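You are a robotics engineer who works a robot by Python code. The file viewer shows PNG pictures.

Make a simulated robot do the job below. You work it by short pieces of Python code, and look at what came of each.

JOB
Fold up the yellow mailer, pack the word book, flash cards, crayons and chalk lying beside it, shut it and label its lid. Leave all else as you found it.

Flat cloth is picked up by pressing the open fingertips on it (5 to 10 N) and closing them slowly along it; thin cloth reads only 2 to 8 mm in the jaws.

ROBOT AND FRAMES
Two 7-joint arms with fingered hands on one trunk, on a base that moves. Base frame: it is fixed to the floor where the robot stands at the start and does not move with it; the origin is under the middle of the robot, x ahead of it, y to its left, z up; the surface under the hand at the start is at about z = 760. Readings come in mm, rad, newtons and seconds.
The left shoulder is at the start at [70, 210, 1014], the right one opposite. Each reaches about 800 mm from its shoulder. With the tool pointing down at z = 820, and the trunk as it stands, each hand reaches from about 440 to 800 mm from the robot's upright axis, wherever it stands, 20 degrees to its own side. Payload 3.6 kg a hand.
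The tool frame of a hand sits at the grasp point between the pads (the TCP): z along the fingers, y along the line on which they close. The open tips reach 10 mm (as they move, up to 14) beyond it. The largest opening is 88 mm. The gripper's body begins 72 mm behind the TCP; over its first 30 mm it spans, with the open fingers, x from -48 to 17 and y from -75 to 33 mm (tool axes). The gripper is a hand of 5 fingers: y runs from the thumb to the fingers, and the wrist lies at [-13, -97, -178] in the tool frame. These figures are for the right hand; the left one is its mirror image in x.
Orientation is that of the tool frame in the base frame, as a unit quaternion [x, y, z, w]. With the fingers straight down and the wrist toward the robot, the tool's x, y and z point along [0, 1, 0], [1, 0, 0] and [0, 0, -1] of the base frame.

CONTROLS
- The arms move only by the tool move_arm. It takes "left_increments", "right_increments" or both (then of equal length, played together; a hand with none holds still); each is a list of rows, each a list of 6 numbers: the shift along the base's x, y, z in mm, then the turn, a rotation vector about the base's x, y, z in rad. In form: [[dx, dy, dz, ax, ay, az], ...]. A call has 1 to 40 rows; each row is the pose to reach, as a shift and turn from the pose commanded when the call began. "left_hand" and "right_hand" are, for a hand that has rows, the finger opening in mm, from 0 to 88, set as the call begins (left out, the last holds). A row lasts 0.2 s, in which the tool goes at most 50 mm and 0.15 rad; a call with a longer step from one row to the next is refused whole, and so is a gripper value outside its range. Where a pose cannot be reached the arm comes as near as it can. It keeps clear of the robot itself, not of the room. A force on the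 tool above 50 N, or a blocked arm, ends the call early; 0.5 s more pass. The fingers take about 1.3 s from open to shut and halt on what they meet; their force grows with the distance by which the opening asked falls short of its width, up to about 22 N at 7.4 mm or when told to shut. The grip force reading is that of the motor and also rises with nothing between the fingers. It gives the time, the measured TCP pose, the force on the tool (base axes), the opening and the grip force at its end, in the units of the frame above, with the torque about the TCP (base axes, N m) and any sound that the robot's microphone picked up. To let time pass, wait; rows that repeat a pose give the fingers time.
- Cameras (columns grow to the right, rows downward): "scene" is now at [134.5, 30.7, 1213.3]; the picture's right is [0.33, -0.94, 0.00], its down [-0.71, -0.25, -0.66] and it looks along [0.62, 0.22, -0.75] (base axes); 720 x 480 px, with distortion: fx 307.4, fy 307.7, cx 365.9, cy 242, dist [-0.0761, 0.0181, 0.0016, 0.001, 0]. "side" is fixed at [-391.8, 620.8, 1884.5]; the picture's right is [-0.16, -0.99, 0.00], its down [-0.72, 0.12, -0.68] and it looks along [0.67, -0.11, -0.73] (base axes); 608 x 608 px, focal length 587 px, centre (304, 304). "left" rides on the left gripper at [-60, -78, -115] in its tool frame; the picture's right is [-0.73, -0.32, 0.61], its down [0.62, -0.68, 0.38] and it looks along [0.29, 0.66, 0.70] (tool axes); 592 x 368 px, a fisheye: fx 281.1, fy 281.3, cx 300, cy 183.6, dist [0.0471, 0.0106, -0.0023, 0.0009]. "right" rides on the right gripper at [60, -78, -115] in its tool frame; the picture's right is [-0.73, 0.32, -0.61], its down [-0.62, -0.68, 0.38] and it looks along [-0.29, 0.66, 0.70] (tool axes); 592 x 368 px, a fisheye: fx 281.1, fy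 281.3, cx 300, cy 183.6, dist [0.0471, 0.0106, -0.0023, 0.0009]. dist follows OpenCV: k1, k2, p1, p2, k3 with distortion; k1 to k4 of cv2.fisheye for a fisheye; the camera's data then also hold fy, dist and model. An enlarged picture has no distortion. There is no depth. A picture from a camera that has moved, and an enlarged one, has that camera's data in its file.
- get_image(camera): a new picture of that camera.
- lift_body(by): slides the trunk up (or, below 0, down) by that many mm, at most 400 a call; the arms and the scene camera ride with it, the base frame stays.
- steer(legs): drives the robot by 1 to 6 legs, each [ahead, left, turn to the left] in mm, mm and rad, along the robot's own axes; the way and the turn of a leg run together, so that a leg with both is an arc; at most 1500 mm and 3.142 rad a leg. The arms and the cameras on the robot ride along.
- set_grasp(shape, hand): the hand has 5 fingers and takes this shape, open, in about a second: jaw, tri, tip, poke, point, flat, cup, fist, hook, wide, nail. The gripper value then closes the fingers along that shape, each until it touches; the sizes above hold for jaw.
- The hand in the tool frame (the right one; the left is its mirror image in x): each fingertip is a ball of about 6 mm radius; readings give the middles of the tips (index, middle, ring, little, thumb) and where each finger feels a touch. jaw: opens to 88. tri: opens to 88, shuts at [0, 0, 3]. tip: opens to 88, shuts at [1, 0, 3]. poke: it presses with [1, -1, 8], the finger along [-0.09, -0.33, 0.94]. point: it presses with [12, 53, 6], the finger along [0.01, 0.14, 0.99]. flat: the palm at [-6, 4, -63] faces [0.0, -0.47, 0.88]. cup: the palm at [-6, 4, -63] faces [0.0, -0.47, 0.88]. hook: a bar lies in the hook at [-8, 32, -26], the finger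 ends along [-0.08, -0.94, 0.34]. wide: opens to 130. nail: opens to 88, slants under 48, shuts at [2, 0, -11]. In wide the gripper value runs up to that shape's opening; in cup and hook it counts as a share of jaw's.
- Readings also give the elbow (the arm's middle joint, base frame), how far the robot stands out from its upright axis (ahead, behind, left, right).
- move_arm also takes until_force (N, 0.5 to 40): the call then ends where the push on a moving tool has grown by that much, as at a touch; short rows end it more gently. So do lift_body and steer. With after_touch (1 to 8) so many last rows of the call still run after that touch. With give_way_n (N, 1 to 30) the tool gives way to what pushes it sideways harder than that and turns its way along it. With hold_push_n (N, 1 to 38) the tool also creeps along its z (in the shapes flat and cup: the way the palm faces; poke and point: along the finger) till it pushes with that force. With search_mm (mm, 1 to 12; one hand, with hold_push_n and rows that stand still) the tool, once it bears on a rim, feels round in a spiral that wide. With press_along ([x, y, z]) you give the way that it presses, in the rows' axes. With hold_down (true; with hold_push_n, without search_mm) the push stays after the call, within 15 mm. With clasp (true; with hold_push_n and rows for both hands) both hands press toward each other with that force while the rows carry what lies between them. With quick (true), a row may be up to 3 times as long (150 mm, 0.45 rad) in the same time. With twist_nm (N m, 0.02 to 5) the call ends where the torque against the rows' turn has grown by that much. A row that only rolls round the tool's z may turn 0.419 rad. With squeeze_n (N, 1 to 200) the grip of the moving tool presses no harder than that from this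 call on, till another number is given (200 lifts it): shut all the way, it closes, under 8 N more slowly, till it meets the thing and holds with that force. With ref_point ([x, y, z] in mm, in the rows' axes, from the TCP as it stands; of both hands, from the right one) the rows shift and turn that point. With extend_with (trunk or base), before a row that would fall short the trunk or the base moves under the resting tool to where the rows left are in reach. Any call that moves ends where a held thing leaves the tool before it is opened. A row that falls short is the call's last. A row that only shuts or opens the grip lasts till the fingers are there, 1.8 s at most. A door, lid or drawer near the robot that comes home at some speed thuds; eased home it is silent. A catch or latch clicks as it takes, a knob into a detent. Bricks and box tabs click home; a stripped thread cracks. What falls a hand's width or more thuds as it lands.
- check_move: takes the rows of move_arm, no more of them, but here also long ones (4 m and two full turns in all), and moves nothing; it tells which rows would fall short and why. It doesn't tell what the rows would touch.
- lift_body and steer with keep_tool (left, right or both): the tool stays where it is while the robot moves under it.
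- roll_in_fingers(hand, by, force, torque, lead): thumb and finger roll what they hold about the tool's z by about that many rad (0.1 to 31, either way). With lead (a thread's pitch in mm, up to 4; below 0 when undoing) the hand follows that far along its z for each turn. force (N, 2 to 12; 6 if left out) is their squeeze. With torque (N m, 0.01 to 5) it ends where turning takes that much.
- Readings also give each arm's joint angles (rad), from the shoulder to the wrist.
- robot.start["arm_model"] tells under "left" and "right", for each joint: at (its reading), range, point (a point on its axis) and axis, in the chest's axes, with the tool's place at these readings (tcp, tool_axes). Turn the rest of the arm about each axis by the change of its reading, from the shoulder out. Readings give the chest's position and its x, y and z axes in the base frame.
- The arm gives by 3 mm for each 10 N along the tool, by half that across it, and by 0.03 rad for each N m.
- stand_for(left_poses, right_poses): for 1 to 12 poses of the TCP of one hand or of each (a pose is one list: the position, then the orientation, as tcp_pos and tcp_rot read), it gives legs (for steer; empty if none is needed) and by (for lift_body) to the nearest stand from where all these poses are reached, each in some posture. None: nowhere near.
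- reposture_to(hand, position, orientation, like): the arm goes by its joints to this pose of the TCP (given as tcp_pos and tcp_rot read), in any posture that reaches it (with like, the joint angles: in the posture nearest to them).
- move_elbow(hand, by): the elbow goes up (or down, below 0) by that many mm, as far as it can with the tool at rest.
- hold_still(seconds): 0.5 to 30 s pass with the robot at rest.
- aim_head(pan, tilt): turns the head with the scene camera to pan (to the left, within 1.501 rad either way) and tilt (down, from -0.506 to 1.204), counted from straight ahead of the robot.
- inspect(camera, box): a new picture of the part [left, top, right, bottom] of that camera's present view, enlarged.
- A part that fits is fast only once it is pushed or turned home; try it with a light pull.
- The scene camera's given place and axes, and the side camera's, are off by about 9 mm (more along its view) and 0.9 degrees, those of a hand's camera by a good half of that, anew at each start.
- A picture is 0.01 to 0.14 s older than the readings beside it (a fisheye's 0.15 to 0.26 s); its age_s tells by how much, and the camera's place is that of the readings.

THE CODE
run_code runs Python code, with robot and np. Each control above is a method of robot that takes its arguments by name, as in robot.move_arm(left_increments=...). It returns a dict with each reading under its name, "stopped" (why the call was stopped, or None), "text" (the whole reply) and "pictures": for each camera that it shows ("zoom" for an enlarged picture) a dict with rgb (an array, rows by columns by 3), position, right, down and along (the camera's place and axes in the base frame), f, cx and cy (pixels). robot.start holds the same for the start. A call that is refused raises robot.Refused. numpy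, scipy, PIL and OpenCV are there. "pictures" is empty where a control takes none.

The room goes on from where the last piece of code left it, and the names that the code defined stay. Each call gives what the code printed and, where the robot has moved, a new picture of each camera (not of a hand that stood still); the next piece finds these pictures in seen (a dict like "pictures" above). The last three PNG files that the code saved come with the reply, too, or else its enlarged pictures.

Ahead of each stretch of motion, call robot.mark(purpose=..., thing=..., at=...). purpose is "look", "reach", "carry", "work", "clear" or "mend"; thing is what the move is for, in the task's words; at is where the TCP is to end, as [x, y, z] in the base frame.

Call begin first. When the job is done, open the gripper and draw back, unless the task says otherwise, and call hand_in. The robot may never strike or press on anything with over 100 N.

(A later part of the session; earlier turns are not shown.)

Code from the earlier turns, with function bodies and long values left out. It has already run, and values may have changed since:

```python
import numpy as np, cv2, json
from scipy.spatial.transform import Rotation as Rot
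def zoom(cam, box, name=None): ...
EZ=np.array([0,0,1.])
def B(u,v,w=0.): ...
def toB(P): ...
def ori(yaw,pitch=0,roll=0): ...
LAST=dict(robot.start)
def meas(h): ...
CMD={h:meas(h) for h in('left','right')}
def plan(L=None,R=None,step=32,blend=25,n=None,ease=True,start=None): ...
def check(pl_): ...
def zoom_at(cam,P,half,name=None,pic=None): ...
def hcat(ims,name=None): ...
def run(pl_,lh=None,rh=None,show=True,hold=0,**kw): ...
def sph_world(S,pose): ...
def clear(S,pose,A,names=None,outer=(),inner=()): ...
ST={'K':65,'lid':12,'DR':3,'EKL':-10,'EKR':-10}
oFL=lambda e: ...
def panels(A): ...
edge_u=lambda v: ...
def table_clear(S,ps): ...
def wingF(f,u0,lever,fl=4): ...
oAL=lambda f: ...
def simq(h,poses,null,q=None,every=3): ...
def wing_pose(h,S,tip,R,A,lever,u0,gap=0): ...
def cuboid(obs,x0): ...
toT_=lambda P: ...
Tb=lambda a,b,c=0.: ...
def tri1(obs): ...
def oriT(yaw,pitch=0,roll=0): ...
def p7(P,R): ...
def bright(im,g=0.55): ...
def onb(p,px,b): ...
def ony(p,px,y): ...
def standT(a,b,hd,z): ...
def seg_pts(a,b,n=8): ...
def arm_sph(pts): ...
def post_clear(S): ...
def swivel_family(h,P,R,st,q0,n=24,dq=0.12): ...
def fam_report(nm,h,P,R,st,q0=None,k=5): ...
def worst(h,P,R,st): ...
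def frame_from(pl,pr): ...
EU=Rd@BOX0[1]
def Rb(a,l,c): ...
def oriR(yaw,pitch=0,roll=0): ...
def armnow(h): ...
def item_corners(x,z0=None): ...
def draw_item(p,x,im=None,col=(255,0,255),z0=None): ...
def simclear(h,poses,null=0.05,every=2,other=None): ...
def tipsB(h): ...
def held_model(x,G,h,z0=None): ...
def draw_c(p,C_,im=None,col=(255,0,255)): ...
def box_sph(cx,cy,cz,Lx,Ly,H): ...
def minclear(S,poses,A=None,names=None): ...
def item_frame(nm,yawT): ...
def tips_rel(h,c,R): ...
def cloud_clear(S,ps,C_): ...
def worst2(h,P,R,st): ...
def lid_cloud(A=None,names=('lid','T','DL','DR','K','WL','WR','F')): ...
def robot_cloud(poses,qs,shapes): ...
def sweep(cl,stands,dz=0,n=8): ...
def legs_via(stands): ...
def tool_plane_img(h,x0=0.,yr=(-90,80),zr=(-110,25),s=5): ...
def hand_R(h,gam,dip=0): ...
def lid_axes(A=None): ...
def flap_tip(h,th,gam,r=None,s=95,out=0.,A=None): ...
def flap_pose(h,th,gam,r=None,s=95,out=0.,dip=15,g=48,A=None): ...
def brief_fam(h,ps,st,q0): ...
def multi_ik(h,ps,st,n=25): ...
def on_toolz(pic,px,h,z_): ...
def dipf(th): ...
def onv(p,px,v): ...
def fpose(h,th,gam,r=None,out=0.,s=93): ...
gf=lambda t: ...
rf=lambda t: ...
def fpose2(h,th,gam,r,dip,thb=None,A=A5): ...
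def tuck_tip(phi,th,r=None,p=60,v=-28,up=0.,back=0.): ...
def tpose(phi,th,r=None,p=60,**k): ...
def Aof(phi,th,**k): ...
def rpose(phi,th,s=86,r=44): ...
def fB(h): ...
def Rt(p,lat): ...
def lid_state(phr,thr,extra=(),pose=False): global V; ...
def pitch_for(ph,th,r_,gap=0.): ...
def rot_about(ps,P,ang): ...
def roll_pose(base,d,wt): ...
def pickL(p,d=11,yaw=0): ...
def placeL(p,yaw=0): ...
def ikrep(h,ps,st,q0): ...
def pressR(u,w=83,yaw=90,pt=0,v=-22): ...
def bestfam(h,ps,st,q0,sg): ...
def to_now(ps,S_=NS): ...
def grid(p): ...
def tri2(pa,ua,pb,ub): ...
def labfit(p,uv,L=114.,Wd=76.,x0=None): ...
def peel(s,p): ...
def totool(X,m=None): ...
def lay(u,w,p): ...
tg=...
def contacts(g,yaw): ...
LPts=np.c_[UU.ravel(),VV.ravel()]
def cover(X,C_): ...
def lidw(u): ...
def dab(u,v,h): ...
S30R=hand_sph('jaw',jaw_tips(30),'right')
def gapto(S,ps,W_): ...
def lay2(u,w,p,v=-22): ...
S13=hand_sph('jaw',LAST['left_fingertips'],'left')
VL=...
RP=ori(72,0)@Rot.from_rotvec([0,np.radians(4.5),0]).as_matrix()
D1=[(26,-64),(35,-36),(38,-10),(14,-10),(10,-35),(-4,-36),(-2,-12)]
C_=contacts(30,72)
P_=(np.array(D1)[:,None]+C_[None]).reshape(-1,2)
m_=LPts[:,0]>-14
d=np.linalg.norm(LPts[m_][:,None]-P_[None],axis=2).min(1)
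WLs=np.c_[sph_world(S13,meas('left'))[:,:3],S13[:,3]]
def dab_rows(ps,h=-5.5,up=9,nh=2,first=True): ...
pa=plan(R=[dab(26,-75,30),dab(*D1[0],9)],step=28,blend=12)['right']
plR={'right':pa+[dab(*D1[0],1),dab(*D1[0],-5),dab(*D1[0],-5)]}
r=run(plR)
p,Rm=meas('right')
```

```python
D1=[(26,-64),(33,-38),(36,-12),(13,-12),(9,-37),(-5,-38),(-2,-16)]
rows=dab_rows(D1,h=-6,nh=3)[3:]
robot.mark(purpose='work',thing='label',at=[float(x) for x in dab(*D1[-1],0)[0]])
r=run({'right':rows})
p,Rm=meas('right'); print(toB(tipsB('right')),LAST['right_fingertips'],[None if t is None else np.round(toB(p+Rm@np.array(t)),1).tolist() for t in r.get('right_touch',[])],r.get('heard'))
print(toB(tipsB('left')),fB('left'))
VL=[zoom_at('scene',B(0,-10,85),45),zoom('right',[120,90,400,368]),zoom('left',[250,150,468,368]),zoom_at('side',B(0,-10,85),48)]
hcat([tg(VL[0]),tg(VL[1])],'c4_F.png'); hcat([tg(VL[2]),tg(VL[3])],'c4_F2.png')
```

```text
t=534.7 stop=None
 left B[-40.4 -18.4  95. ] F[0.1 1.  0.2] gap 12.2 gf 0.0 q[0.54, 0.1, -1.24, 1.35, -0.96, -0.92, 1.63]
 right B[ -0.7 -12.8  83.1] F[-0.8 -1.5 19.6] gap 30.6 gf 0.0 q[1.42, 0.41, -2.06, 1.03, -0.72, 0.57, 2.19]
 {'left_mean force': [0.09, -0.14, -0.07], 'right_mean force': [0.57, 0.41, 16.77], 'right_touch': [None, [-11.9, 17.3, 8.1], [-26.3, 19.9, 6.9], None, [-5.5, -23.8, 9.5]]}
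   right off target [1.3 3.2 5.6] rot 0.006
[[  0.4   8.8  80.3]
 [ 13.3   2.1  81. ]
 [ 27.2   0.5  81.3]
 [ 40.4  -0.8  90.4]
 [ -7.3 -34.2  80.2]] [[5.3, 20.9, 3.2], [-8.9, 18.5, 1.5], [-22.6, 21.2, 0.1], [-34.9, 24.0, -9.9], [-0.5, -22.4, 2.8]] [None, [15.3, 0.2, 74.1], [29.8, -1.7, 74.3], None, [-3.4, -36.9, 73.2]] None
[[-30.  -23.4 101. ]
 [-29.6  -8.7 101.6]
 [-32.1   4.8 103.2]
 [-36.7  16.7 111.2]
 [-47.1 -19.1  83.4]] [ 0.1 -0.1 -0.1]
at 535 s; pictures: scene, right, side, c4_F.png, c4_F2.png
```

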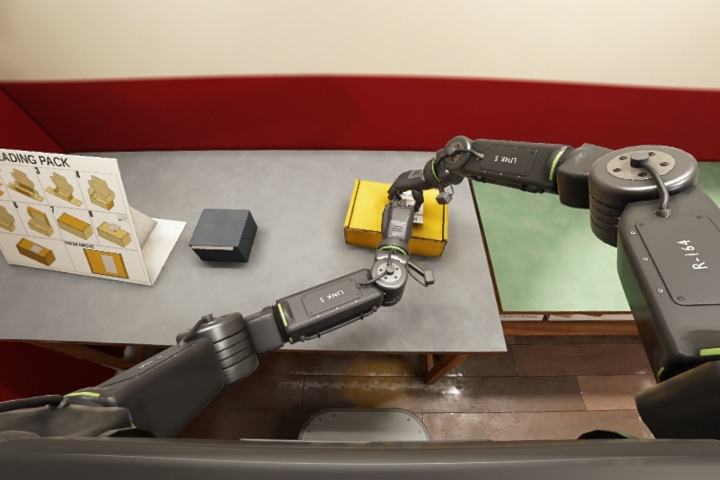

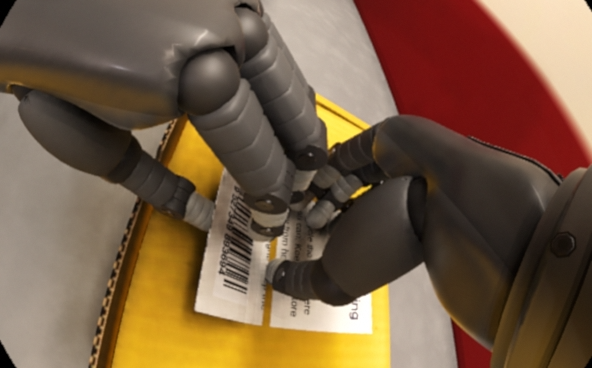

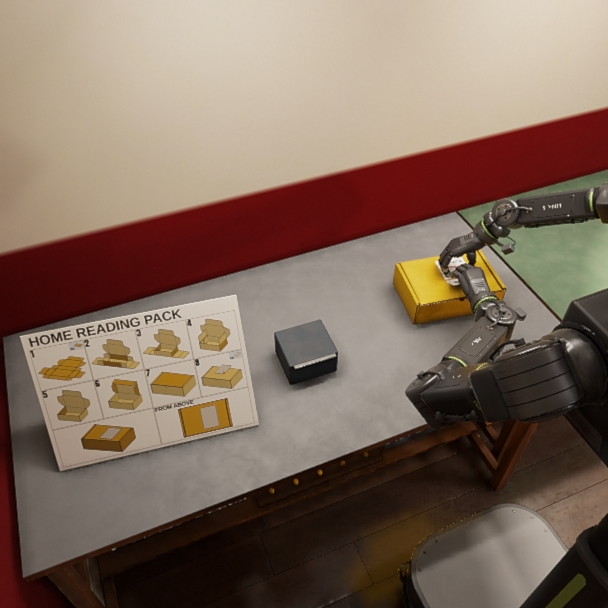

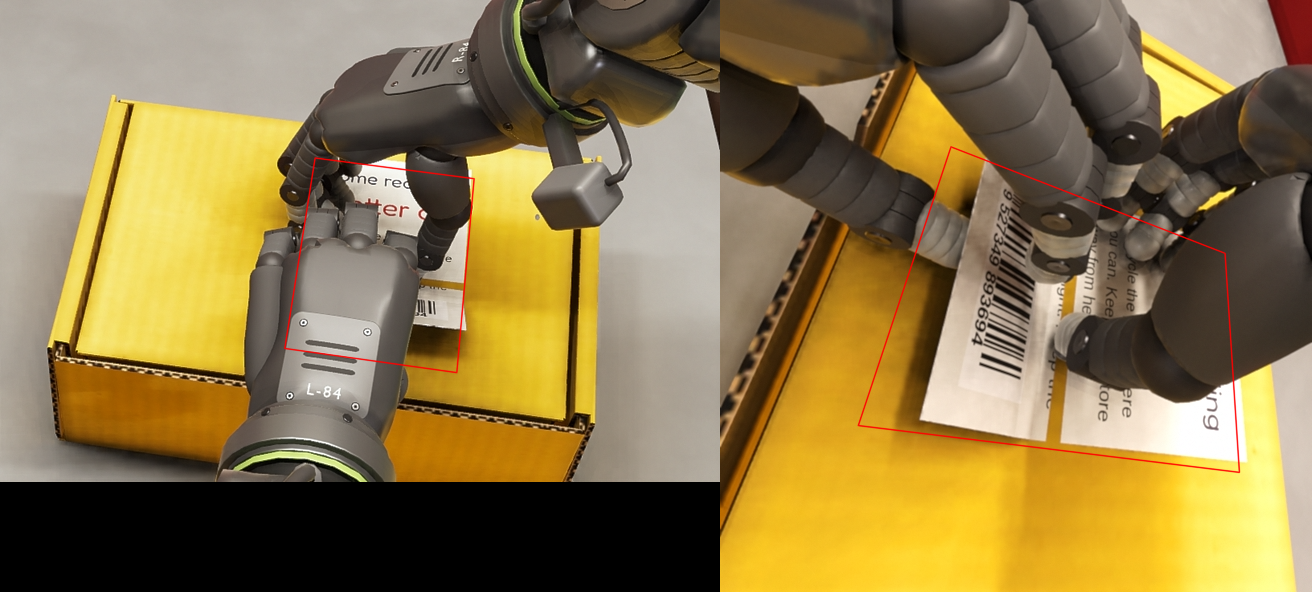

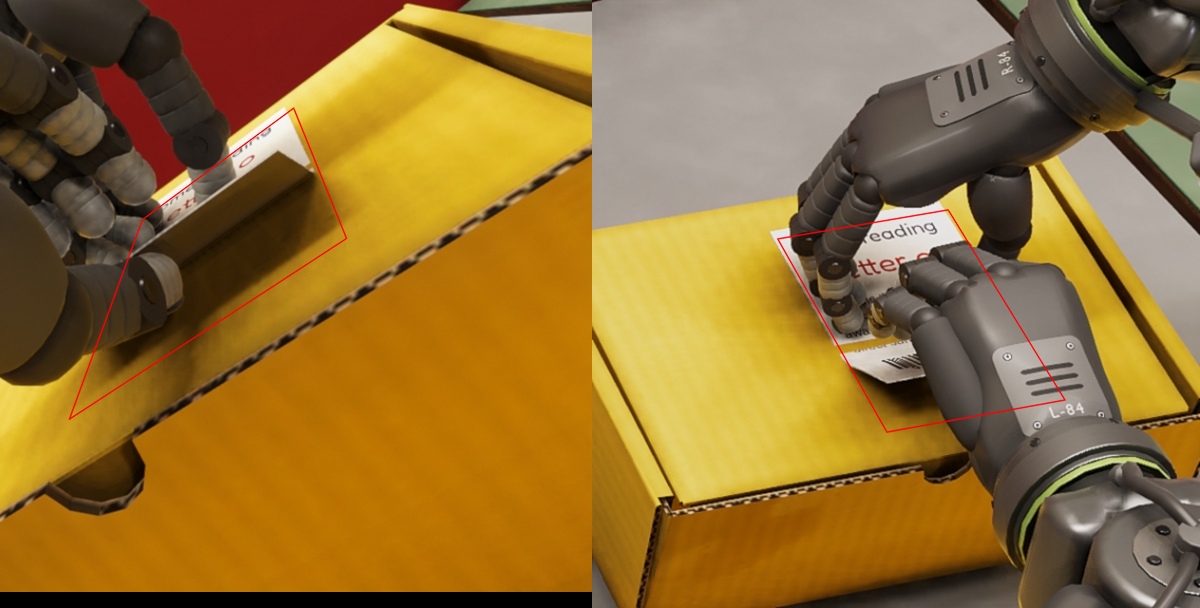

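```python
VL=[zoom('right',[170,190,320,340]),zoom('left',[290,190,400,300]),zoom_at('side',B(-20,5,80),20),zoom_at('scene',B(-20,-50,80),20)]
hcat([VL[0]['rgb'],VL[1]['rgb']],'c4_G.png'); hcat([VL[2]['rgb'],VL[3]['rgb']],'c4_G2.png')
```

```text
at 535 s; pictures: c4_G.png, c4_G2.png
```

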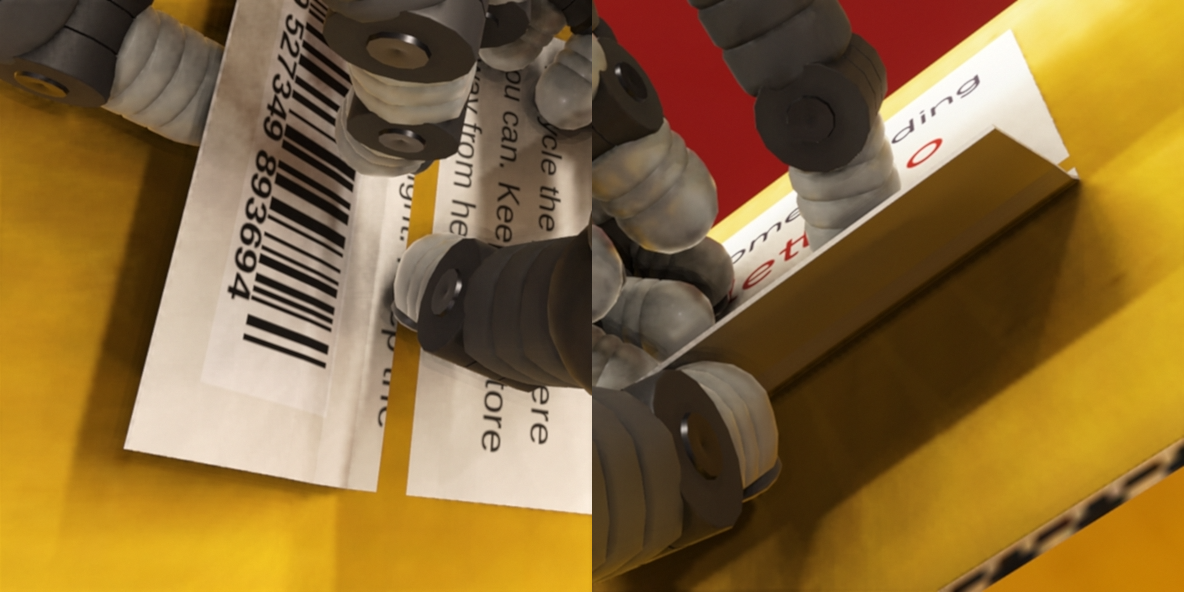

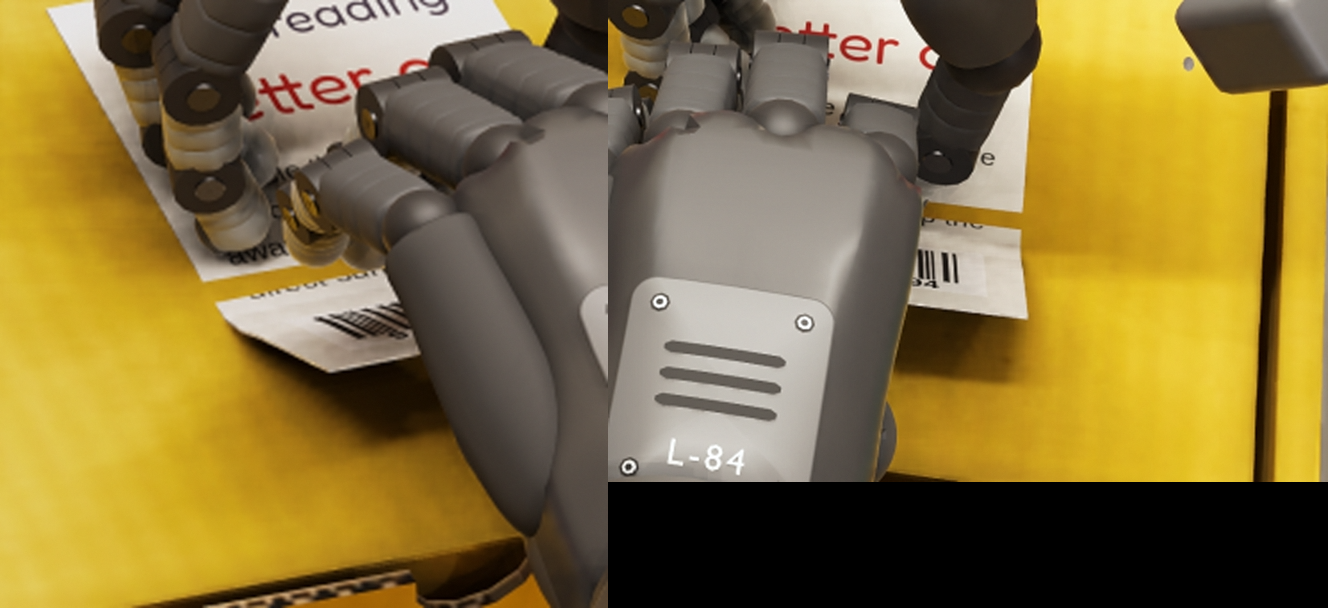

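```python
CMD['left']=meas('left'); c0=CMD['left']
pl2={'left':[(c0[0]-EU*d+EZ*e,c0[1]) for d,e in((3,0),(7,0),(12,0.3),(17,0.8),(22,1.5),(27,2.5))]}
robot.mark(purpose='clear',thing='label',at=[float(x) for x in pl2['left'][-1][0]])
r=run(pl2,until_force=6); print(r.get('heard'))
LAST.pop('left_mean force',None); LAST.pop('right_mean force',None)
VL=[zoom_at('scene',B(0,-10,85),45),zoom('right',[100,90,380,368]),zoom('left',[250,150,468,368]),zoom_at('side',B(0,-10,85),48)]
hcat([tg(VL[0]),tg(VL[1])],'c4_H.png'); hcat([tg(VL[2]),tg(VL[3])],'c4_H2.png')
```

```text
t=537.3 stop=None
 left B[-64.3 -19.5  99.2] F[-0.3  1.1 -0.2] gap 12.2 gf 0.1 q[0.49, 0.14, -1.24, 1.46, -0.96, -0.96, 1.59]
 right B[ -1.  -14.5  83.7] F[-2.4 -3.6 19. ] gap 29.1 gf 0.0 q[1.42, 0.41, -2.06, 1.03, -0.72, 0.57, 2.18]
 {'right_touch': [None, [-13.1, 18.1, 9.0], None, None, None]}
   left off target [ 3.1 -1.   1.7] rot 0.000
None
at 537 s; pictures: scene, left, side, c4_H.png, c4_H2.png
```

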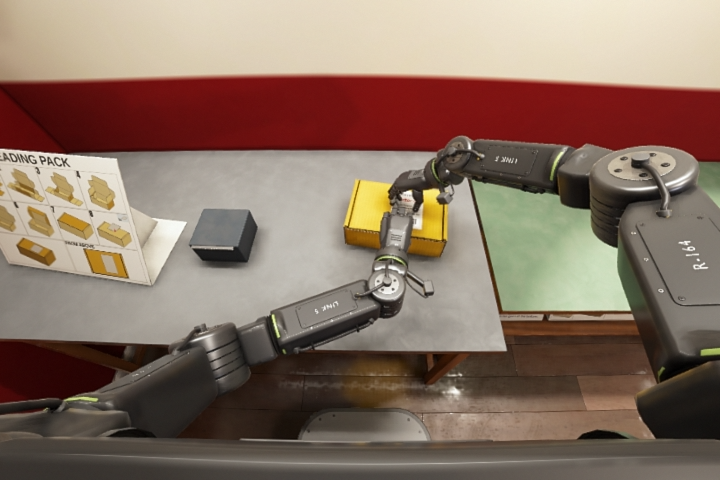

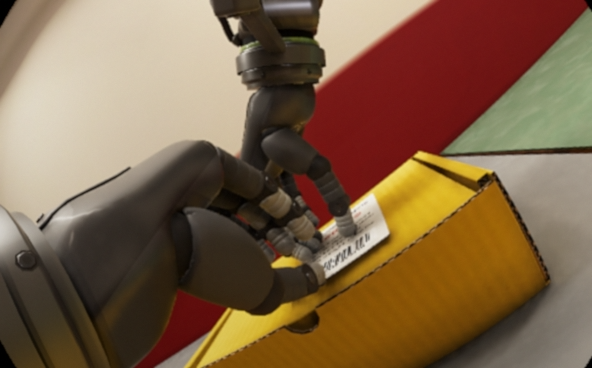

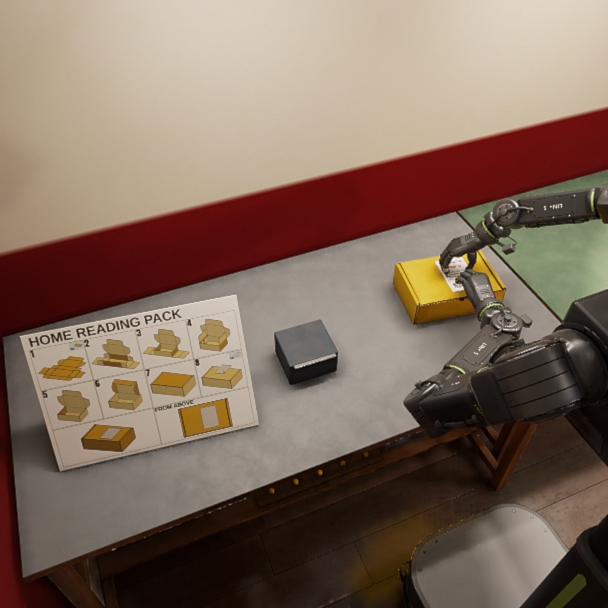

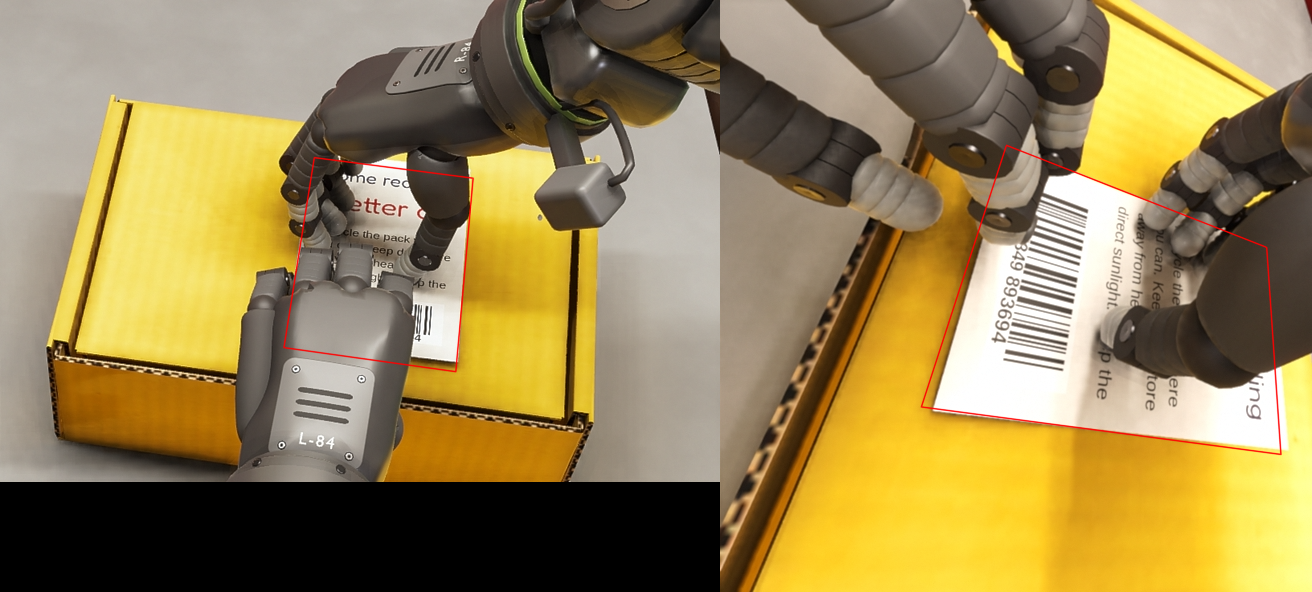

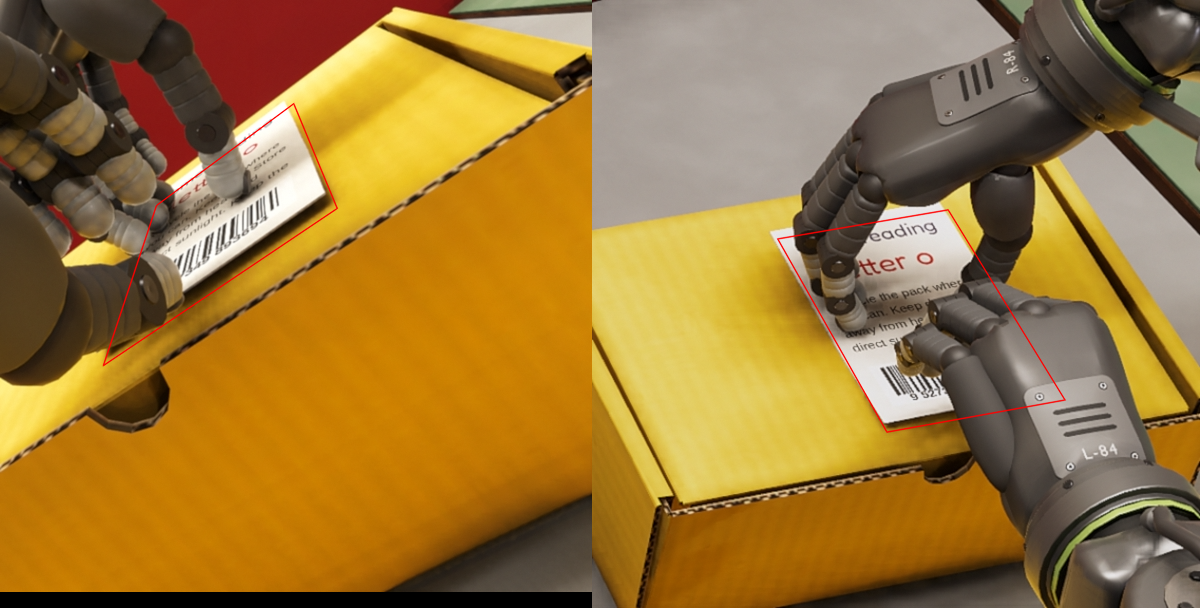

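```python
D2=[(-2,-16),(-13,-66),(-48,-66),(-48,-41),(-47,-16)]
rowsR=dab_rows(D2,h=-6,nh=3)[3:]
c0=CMD['left']; LREST=(B(-200,95,160),ori(0,55))
pl_=plan(L=[(c0[0]-EU*25+EZ*12,c0[1]),LREST],n=9,blend=20)['left']
pl2={'left':pl_+[pl_[-1]]*(len(rowsR)-len(pl_)),'right':rowsR}
print([round(gapto(S30R,b,np.c_[sph_world(S13,a)[:,:3],S13[:,3]])) for a,b in zip(pl2['left'],pl2['right'])])
print([round(clear(S13,a,ST,['lid','F'])[0][0]) for a in pl_[:5]])
c=check(pl2)
if 'every row' in c['text']:
    robot.mark(purpose='work',thing='label',at=[float(x) for x in dab(*D2[-1],0)[0]])
    r=run(pl2)
    p,Rm=meas('right'); print(toB(tipsB('right')),[None if t is None else np.round(toB(p+Rm@np.array(t)),1).tolist() for t in r.get('right_touch',[])],r.get('heard'))
    VL=[zoom_at('scene',B(0,-10,85),45),zoom('right',[120,90,400,368]),zoom_at('left',B(0,-22,76),55),zoom_at('side',B(0,-10,85),48)]
    hcat([VL[0]['rgb'],VL[1]['rgb']],'c4_I.png'); hcat([VL[2]['rgb'],VL[3]['rgb']],'c4_I2.png')
```

```text
[49, 71, 92, 114, 137, 158, 153, 177, 187, 187, 184, 170, 172, 172, 172, 170, 157, 159, 159, 159]
[10, 27, 44, 60, 78]
check: every row is in reach
left fingertips at the last pose, as now bent (base frame): [[424.0, 154.0, 931.0], [423.0, 169.0, 931.0], [420.0, 182.0, 933.0], [412.0, 193.0, 941.0], [410.0, 158.0, 911.0]]
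right fingertips at the last pose, as now bent (base frame): [[574.0, 84.0, 835.0], [587.0, 79.0, 834.0], [601.0, 77.0, 836.0], [614.0, 76.0, 845.0], [569.0, 42.0, 835.0]]
Traceback (most recent call last):
  File "code286", line 11, in <module>
    r=run(pl2)
  File "code28", line 10, in run
    r=robot.move_arm(**a); upd(r,False)
Refused: row 2 steps farther than a row can; nothing moved
at 537 s; pictures: scene, side
```

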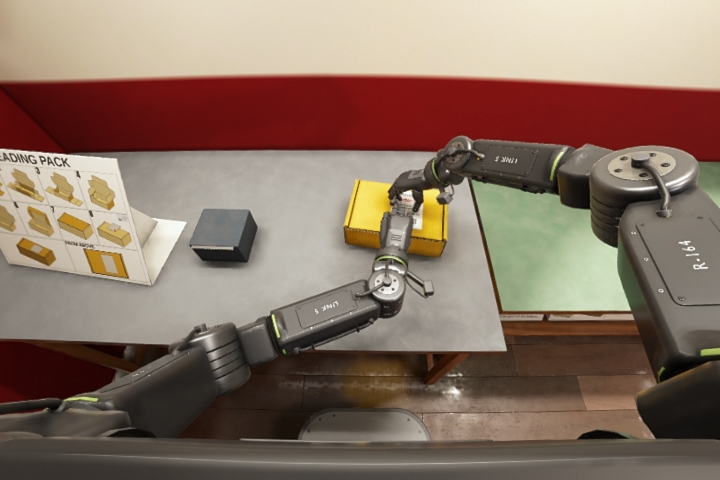

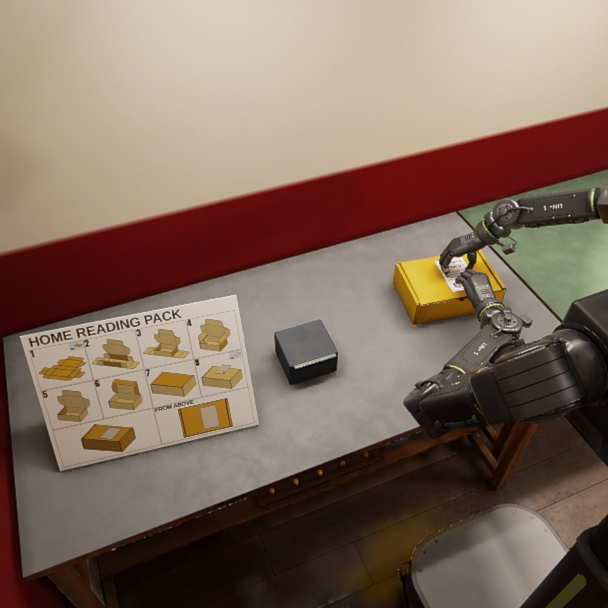

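```python
rowsR=dab_rows(D2,h=-6,nh=3)[3:]; rowsR.insert(1,dab(-7,-41,11))
pl2={'left':pl_+[pl_[-1]]*(len(rowsR)-len(pl_)),'right':rowsR}
robot.mark(purpose='work',thing='label',at=[float(x) for x in dab(*D2[-1],0)[0]])
r=run(pl2)
p,Rm=meas('right'); print(toB(tipsB('right')),[None if t is None else np.round(toB(p+Rm@np.array(t)),1).tolist() for t in r.get('right_touch',[])],r.get('heard'))
VL=[zoom_at('scene',B(0,-10,85),45),zoom('right',[120,90,400,368]),zoom_at('left',B(0,-22,76),55),zoom_at('side',B(0,-10,85),48)]
hcat([VL[0]['rgb'],VL[1]['rgb']],'c4_I.png'); hcat([VL[2]['rgb'],VL[3]['rgb']],'c4_I2.png')
```

```text
t=543.0 stop=None
 left B[-195.8   93.5  160.5] F[ 0.3 -0.2  1.4] gap 12.2 gf 0.1 q[0.28, 0.64, -1.3, 2.13, -1.17, -1.16, 1.58]
 right B[-44.6 -12.5  84.6] F[ 1.   1.2 16.3] gap 29.9 gf 0.1 q[1.51, 0.48, -2.19, 1.31, -0.79, 0.39, 2.33]
 {'left_mean force': [0.26, 0.05, 0.16], 'right_mean force': [0.83, 1.52, 14.2], 'right_touch': [None, [-12.5, 18.0, 8.1], None, None, None]}
   left off target [ 4.2 -1.5  0.5] rot 0.010
   right off target [2.4 3.5 7.9] rot 0.009
[[-43.4   9.1  81.9]
 [-29.5   3.5  80.7]
 [-15.3   0.1  82.7]
 [ -3.4  -0.5  92. ]
 [-50.6 -33.4  81.9]] [None, [-27.7, 1.1, 75.7], None, None, None] None
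at 543 s; pictures: scene, right, left, side, c4_I.png, c4_I2.png
```

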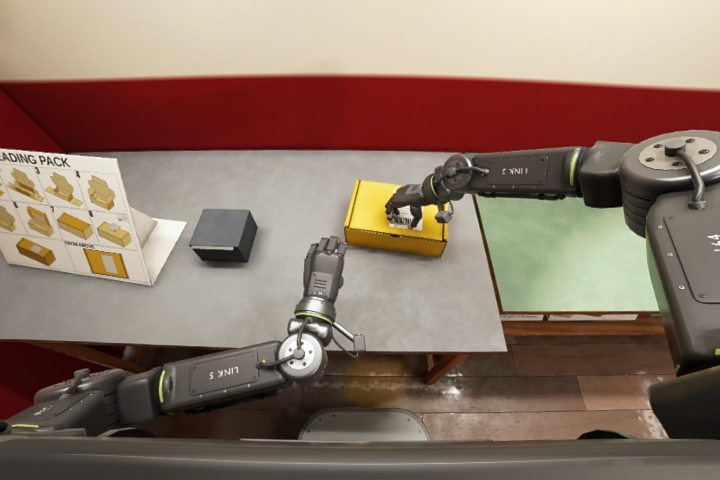

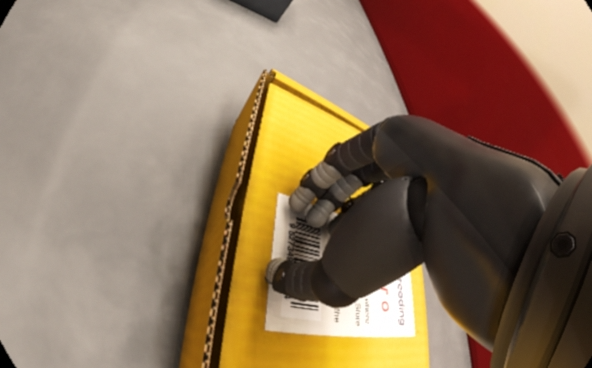

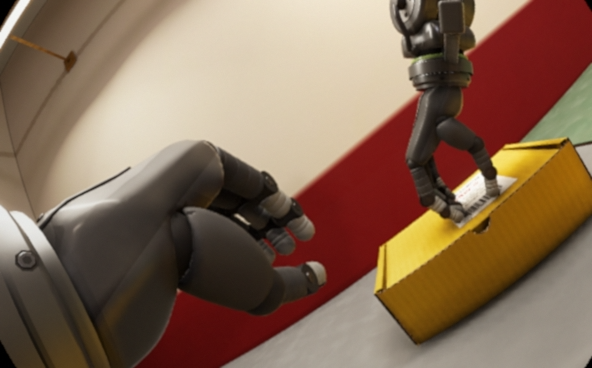

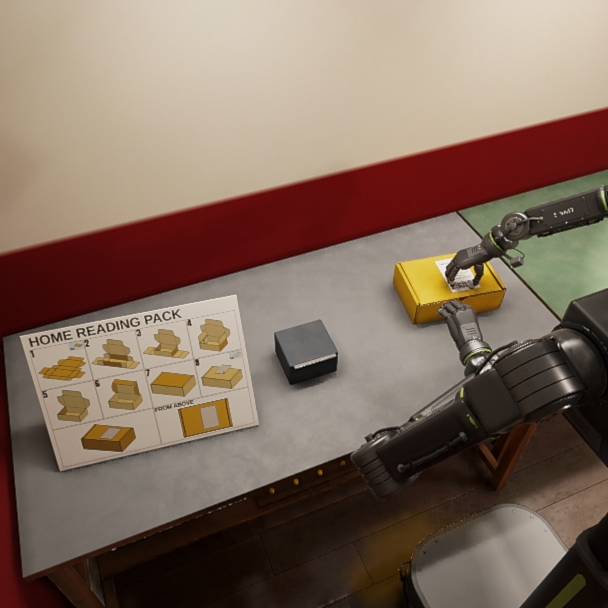

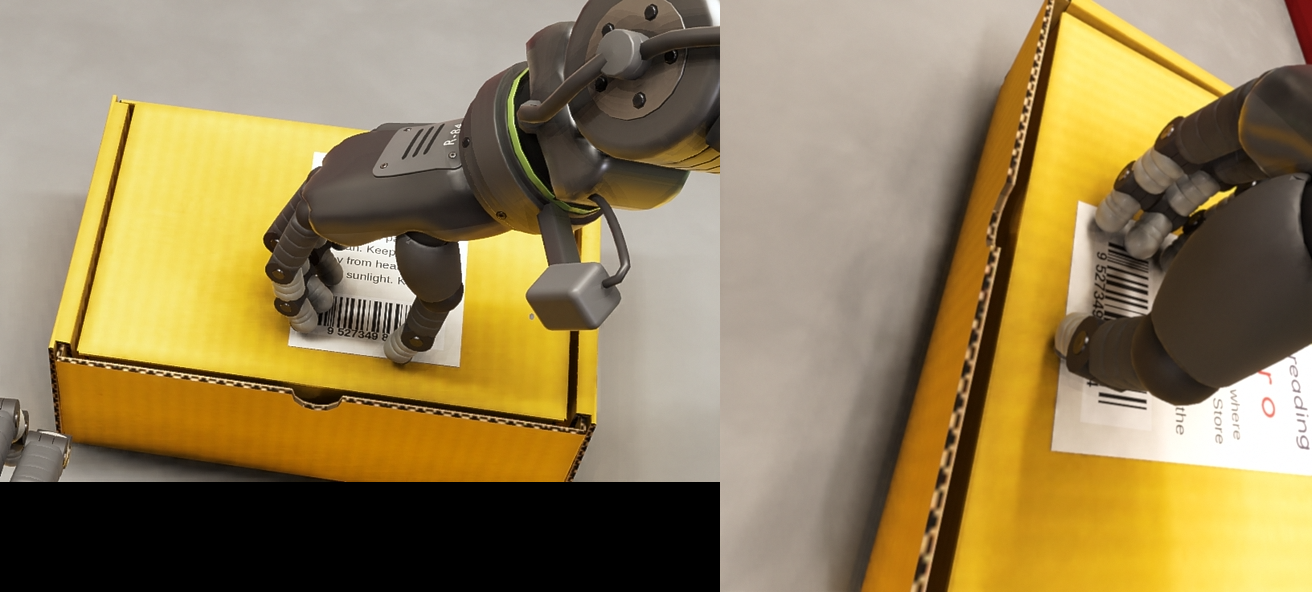

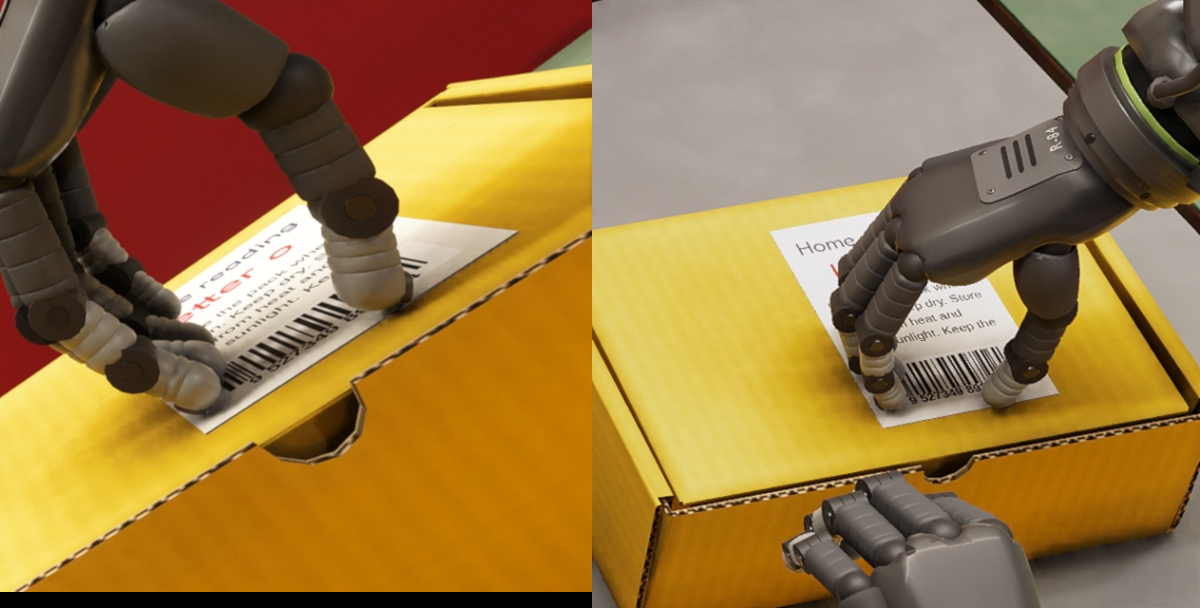

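```python
cR=CMD['right']; RW=(B(-35,-150,185),RP)
plR=plan(R=[(cR[0]+EZ*38,cR[1]),RW],step=32,blend=20)
c=check(plR)
robot.mark(purpose='clear',thing='labelled mailer',at=[float(x) for x in RW[0]])
r=run(plR)
VL=[zoom_at('scene',B(0,0,70),42),zoom('right',[100,30,350,280]),zoom_at('left',B(0,-22,76),45),zoom_at('side',B(0,0,70),52)]
hcat([VL[0]['rgb'],VL[1]['rgb']],'c4_J.png'); hcat([VL[2]['rgb'],VL[3]['rgb']],'c4_J2.png')
```

```text
check: every row is in reach
right fingertips at the last pose, as now bent (base frame): [[597.0, -49.0, 944.0], [610.0, -53.0, 943.0], [625.0, -55.0, 944.0], [637.0, -56.0, 953.0], [592.0, -92.0, 943.0]]
t=545.3 stop=None
 left B[-195.2   94.1  159.2] F[-0.6 -0.4 -0.1] gap 12.2 gf 0.1 q[0.28, 0.64, -1.3, 2.13, -1.17, -1.17, 1.58]
 right B[ -33.4 -149.7  182.6] F[-0.3 -0.7 -0.1] gap 29.1 gf 0.1 q[1.76, 0.87, -2.19, 1.49, -0.76, 0.68, 2.21]
   right off target [ 1.6  0.3 -2.4] rot 0.009
at 545 s; pictures: scene, right, side, c4_J.png, c4_J2.png
```

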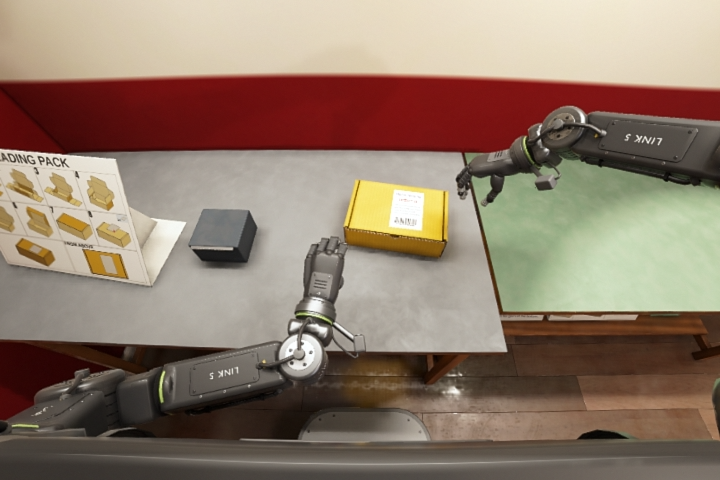

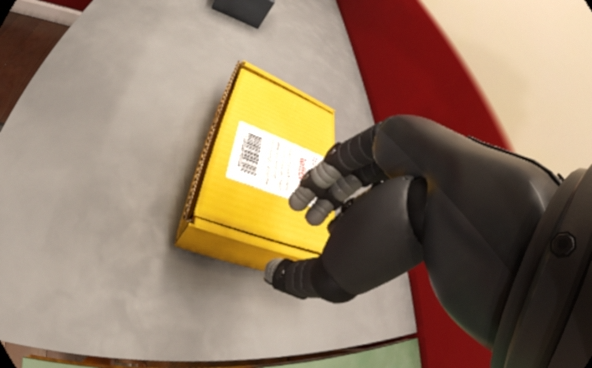

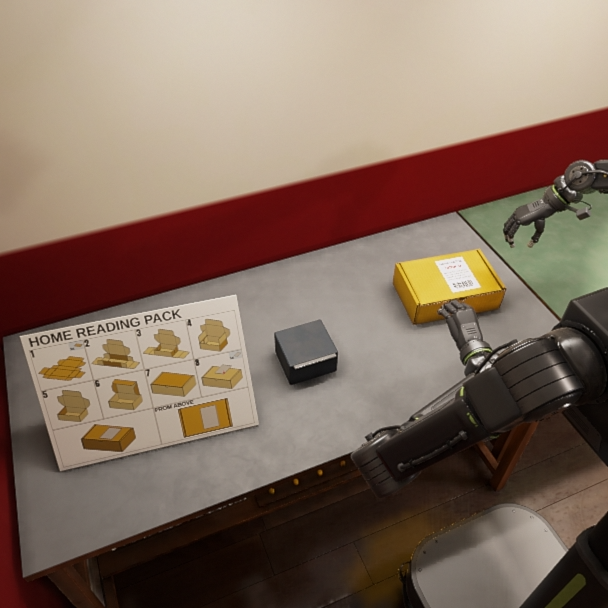

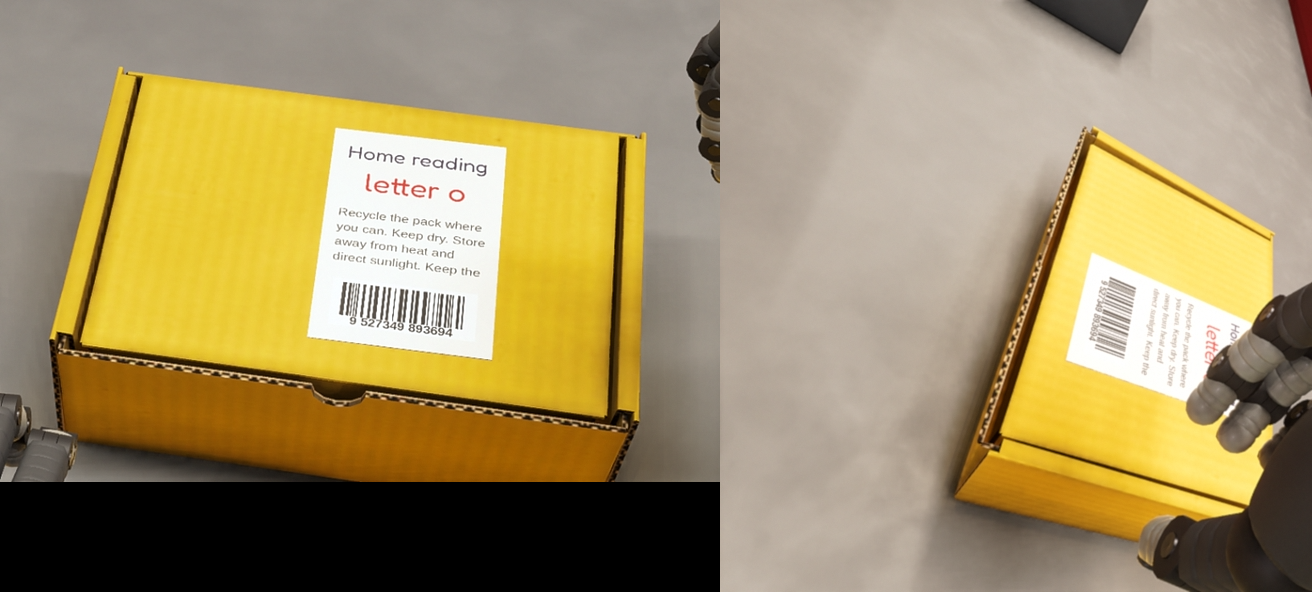

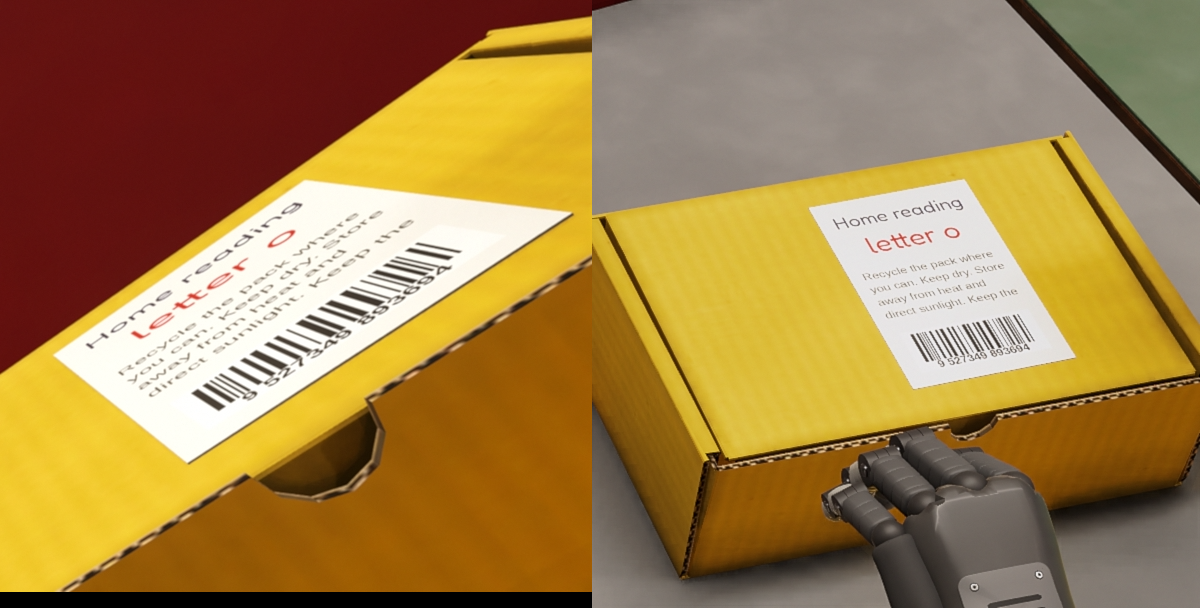

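```python
Hm=cv2.getPerspectiveTransform(np.float32([(143,76),(620,137),(606,417),(81,346)]),np.float32([(74.75,107.5),(74.75,-107.5),(-74.75,-107.5),(-74.75,107.5)]))
Lc=cv2.perspectiveTransform(np.float32([[(335,128),(506,147),(491,359),(307,336)]]),Hm)[0]; print(Lc,'centre',Lc.mean(0),'yaw',np.degrees(np.arctan2(*((Lc[0]+Lc[1]-Lc[2]-Lc[3])[::-1]))))
s0=robot.start['pictures']['side']['rgb']; s1=robot.get_image(camera='side')['pictures']['side']['rgb']
hcat([s0,s1,np.clip(np.abs(s0.astype(int)-s1.astype(int))*3,0,255).astype(np.uint8)],'c4_K.png')
```

```text
[[ 58.7  18.4]
 [ 60.5 -57.6]
 [-54.  -59.4]
 [-54.8  16.7]] centre [  2.6 -20.5] yaw 0.8766138
at 545 s; pictures: c4_K.png
```

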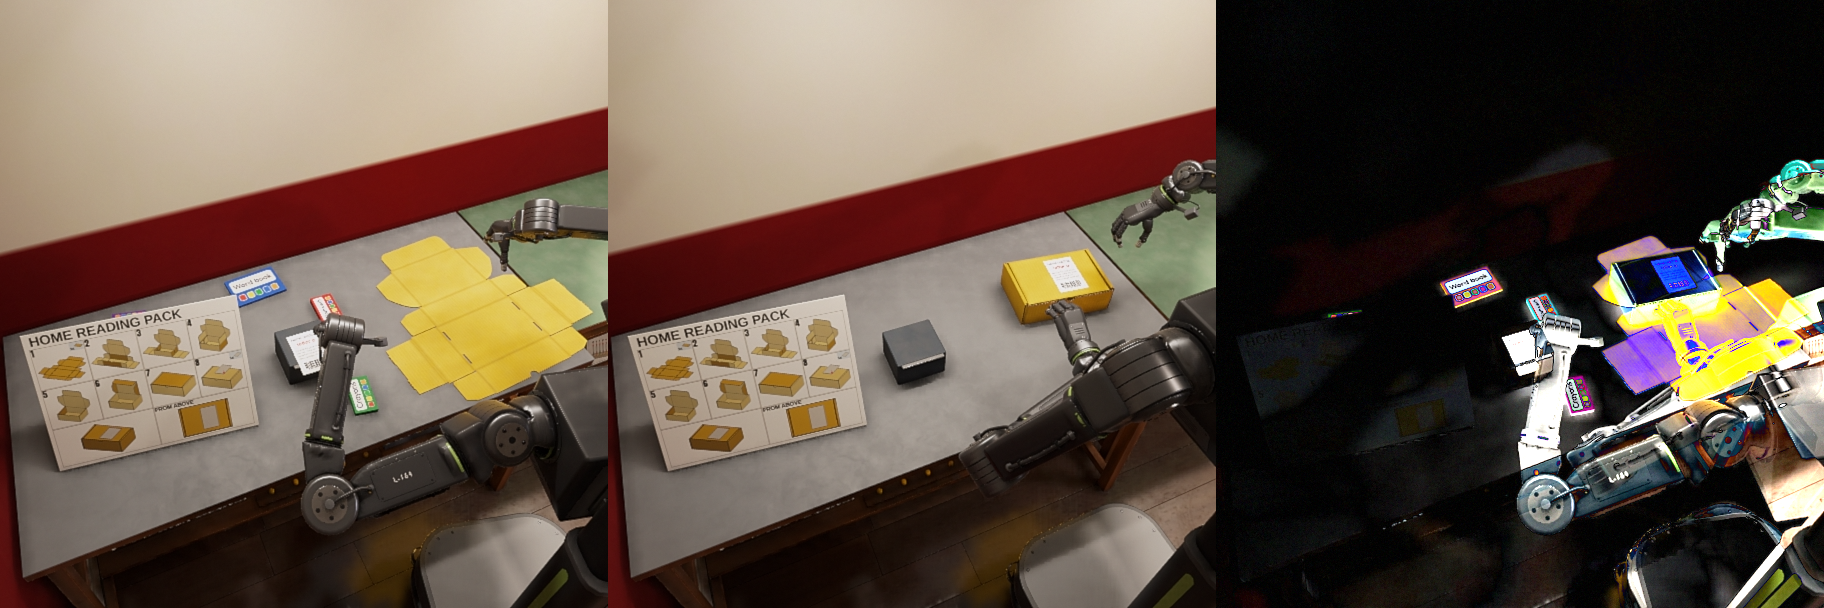

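```python
for h in('left','right'): CMD[h]=meas(h)
LE=(Tb(110,240,215),oriT(-5,55)); RE=(Tb(190,-190,240),ori(62,10))
pl2=plan(L=[LE],R=[RE],step=30)
simclear('left',pl2['left'],every=3); simclear('right',pl2['right'],every=3)
c=check(pl2)
if 'every row' in c['text']:
    robot.mark(purpose='clear',thing='labelled mailer',at=[float(x) for x in RE[0]])
    r=run(pl2,lh=88,rh=88,hold=1)
    VL=[zoom_at('scene',B(0,0,60),50),zoom_at('right',B(0,0,50),95),zoom_at('side',B(0,0,60),62)]
    hcat([p['rgb'] for p in VL],'c4_L.png')
```

```text
0 [134.0, 181.0, 168.0] e0 m0.34 [0.1, 0.6, -1.2, 2.2, -1.2, -1.1, 1.5] elbow [-170.0, 495.0, 207.0] poster 333
3 [118.0, 220.0, 199.0] e0 m0.18 [-0.1, 0.7, -0.9, 2.3, -1.2, -1.0, 1.4] elbow [-227.0, 508.0, 210.0] poster 363
5 [110.0, 240.0, 215.0] e0 m0.10 [-0.2, 0.7, -0.8, 2.4, -1.2, -0.9, 1.4] elbow [-250.0, 514.0, 216.0] poster 377
0 [249.0, -107.0, 192.0] e0 m0.53 [1.7, 1.0, -2.0, 1.5, -0.9, 0.7, 2.3] elbow [-24.0, -325.0, 471.0] poster 753
3 [210.0, -162.0, 224.0] e0 m0.63 [1.5, 1.3, -1.8, 1.8, -1.1, 0.7, 2.4] elbow [-108.0, -375.0, 454.0] poster 822
5 [190.0, -190.0, 240.0] e0 m0.66 [1.5, 1.4, -1.7, 1.8, -1.1, 0.7, 2.3] elbow [-150.0, -388.0, 453.0] poster 837
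check: every row is in reach
left fingertips at the last pose, as now bent (base frame): [[381.0, 214.0, 986.0], [378.0, 228.0, 986.0], [374.0, 241.0, 987.0], [365.0, 252.0, 995.0], [366.0, 216.0, 965.0]]
right fingertips at the last pose, as now bent (base frame): [[559.0, -158.0, 1003.0], [572.0, -163.0, 1002.0], [585.0, -170.0, 1006.0], [595.0, -174.0, 1016.0], [547.0, -199.0, 995.0]]
t=547.7 stop=None
 left B[-235.1  155.9  213. ] F[-0.4 -0.7 -0.1] gap 88.1 gf 0.1 q[0.09, 0.84, -1.12, 2.41, -1.16, -1.19, 1.5]
 right B[ -87.7 -254.5  239.8] F[ 0.1 -0.2  0.4] gap 81.3 gf 0.1 q[1.93, 1.43, -2.17, 1.86, -1.0, 0.66, 2.3]
   left off target [-1.  -0.6 -0.3] rot 0.005
   right off target [-3.2  0.   1.5] rot 0.004
at 549 s; pictures: scene, right, left, side, c4_L.png
```

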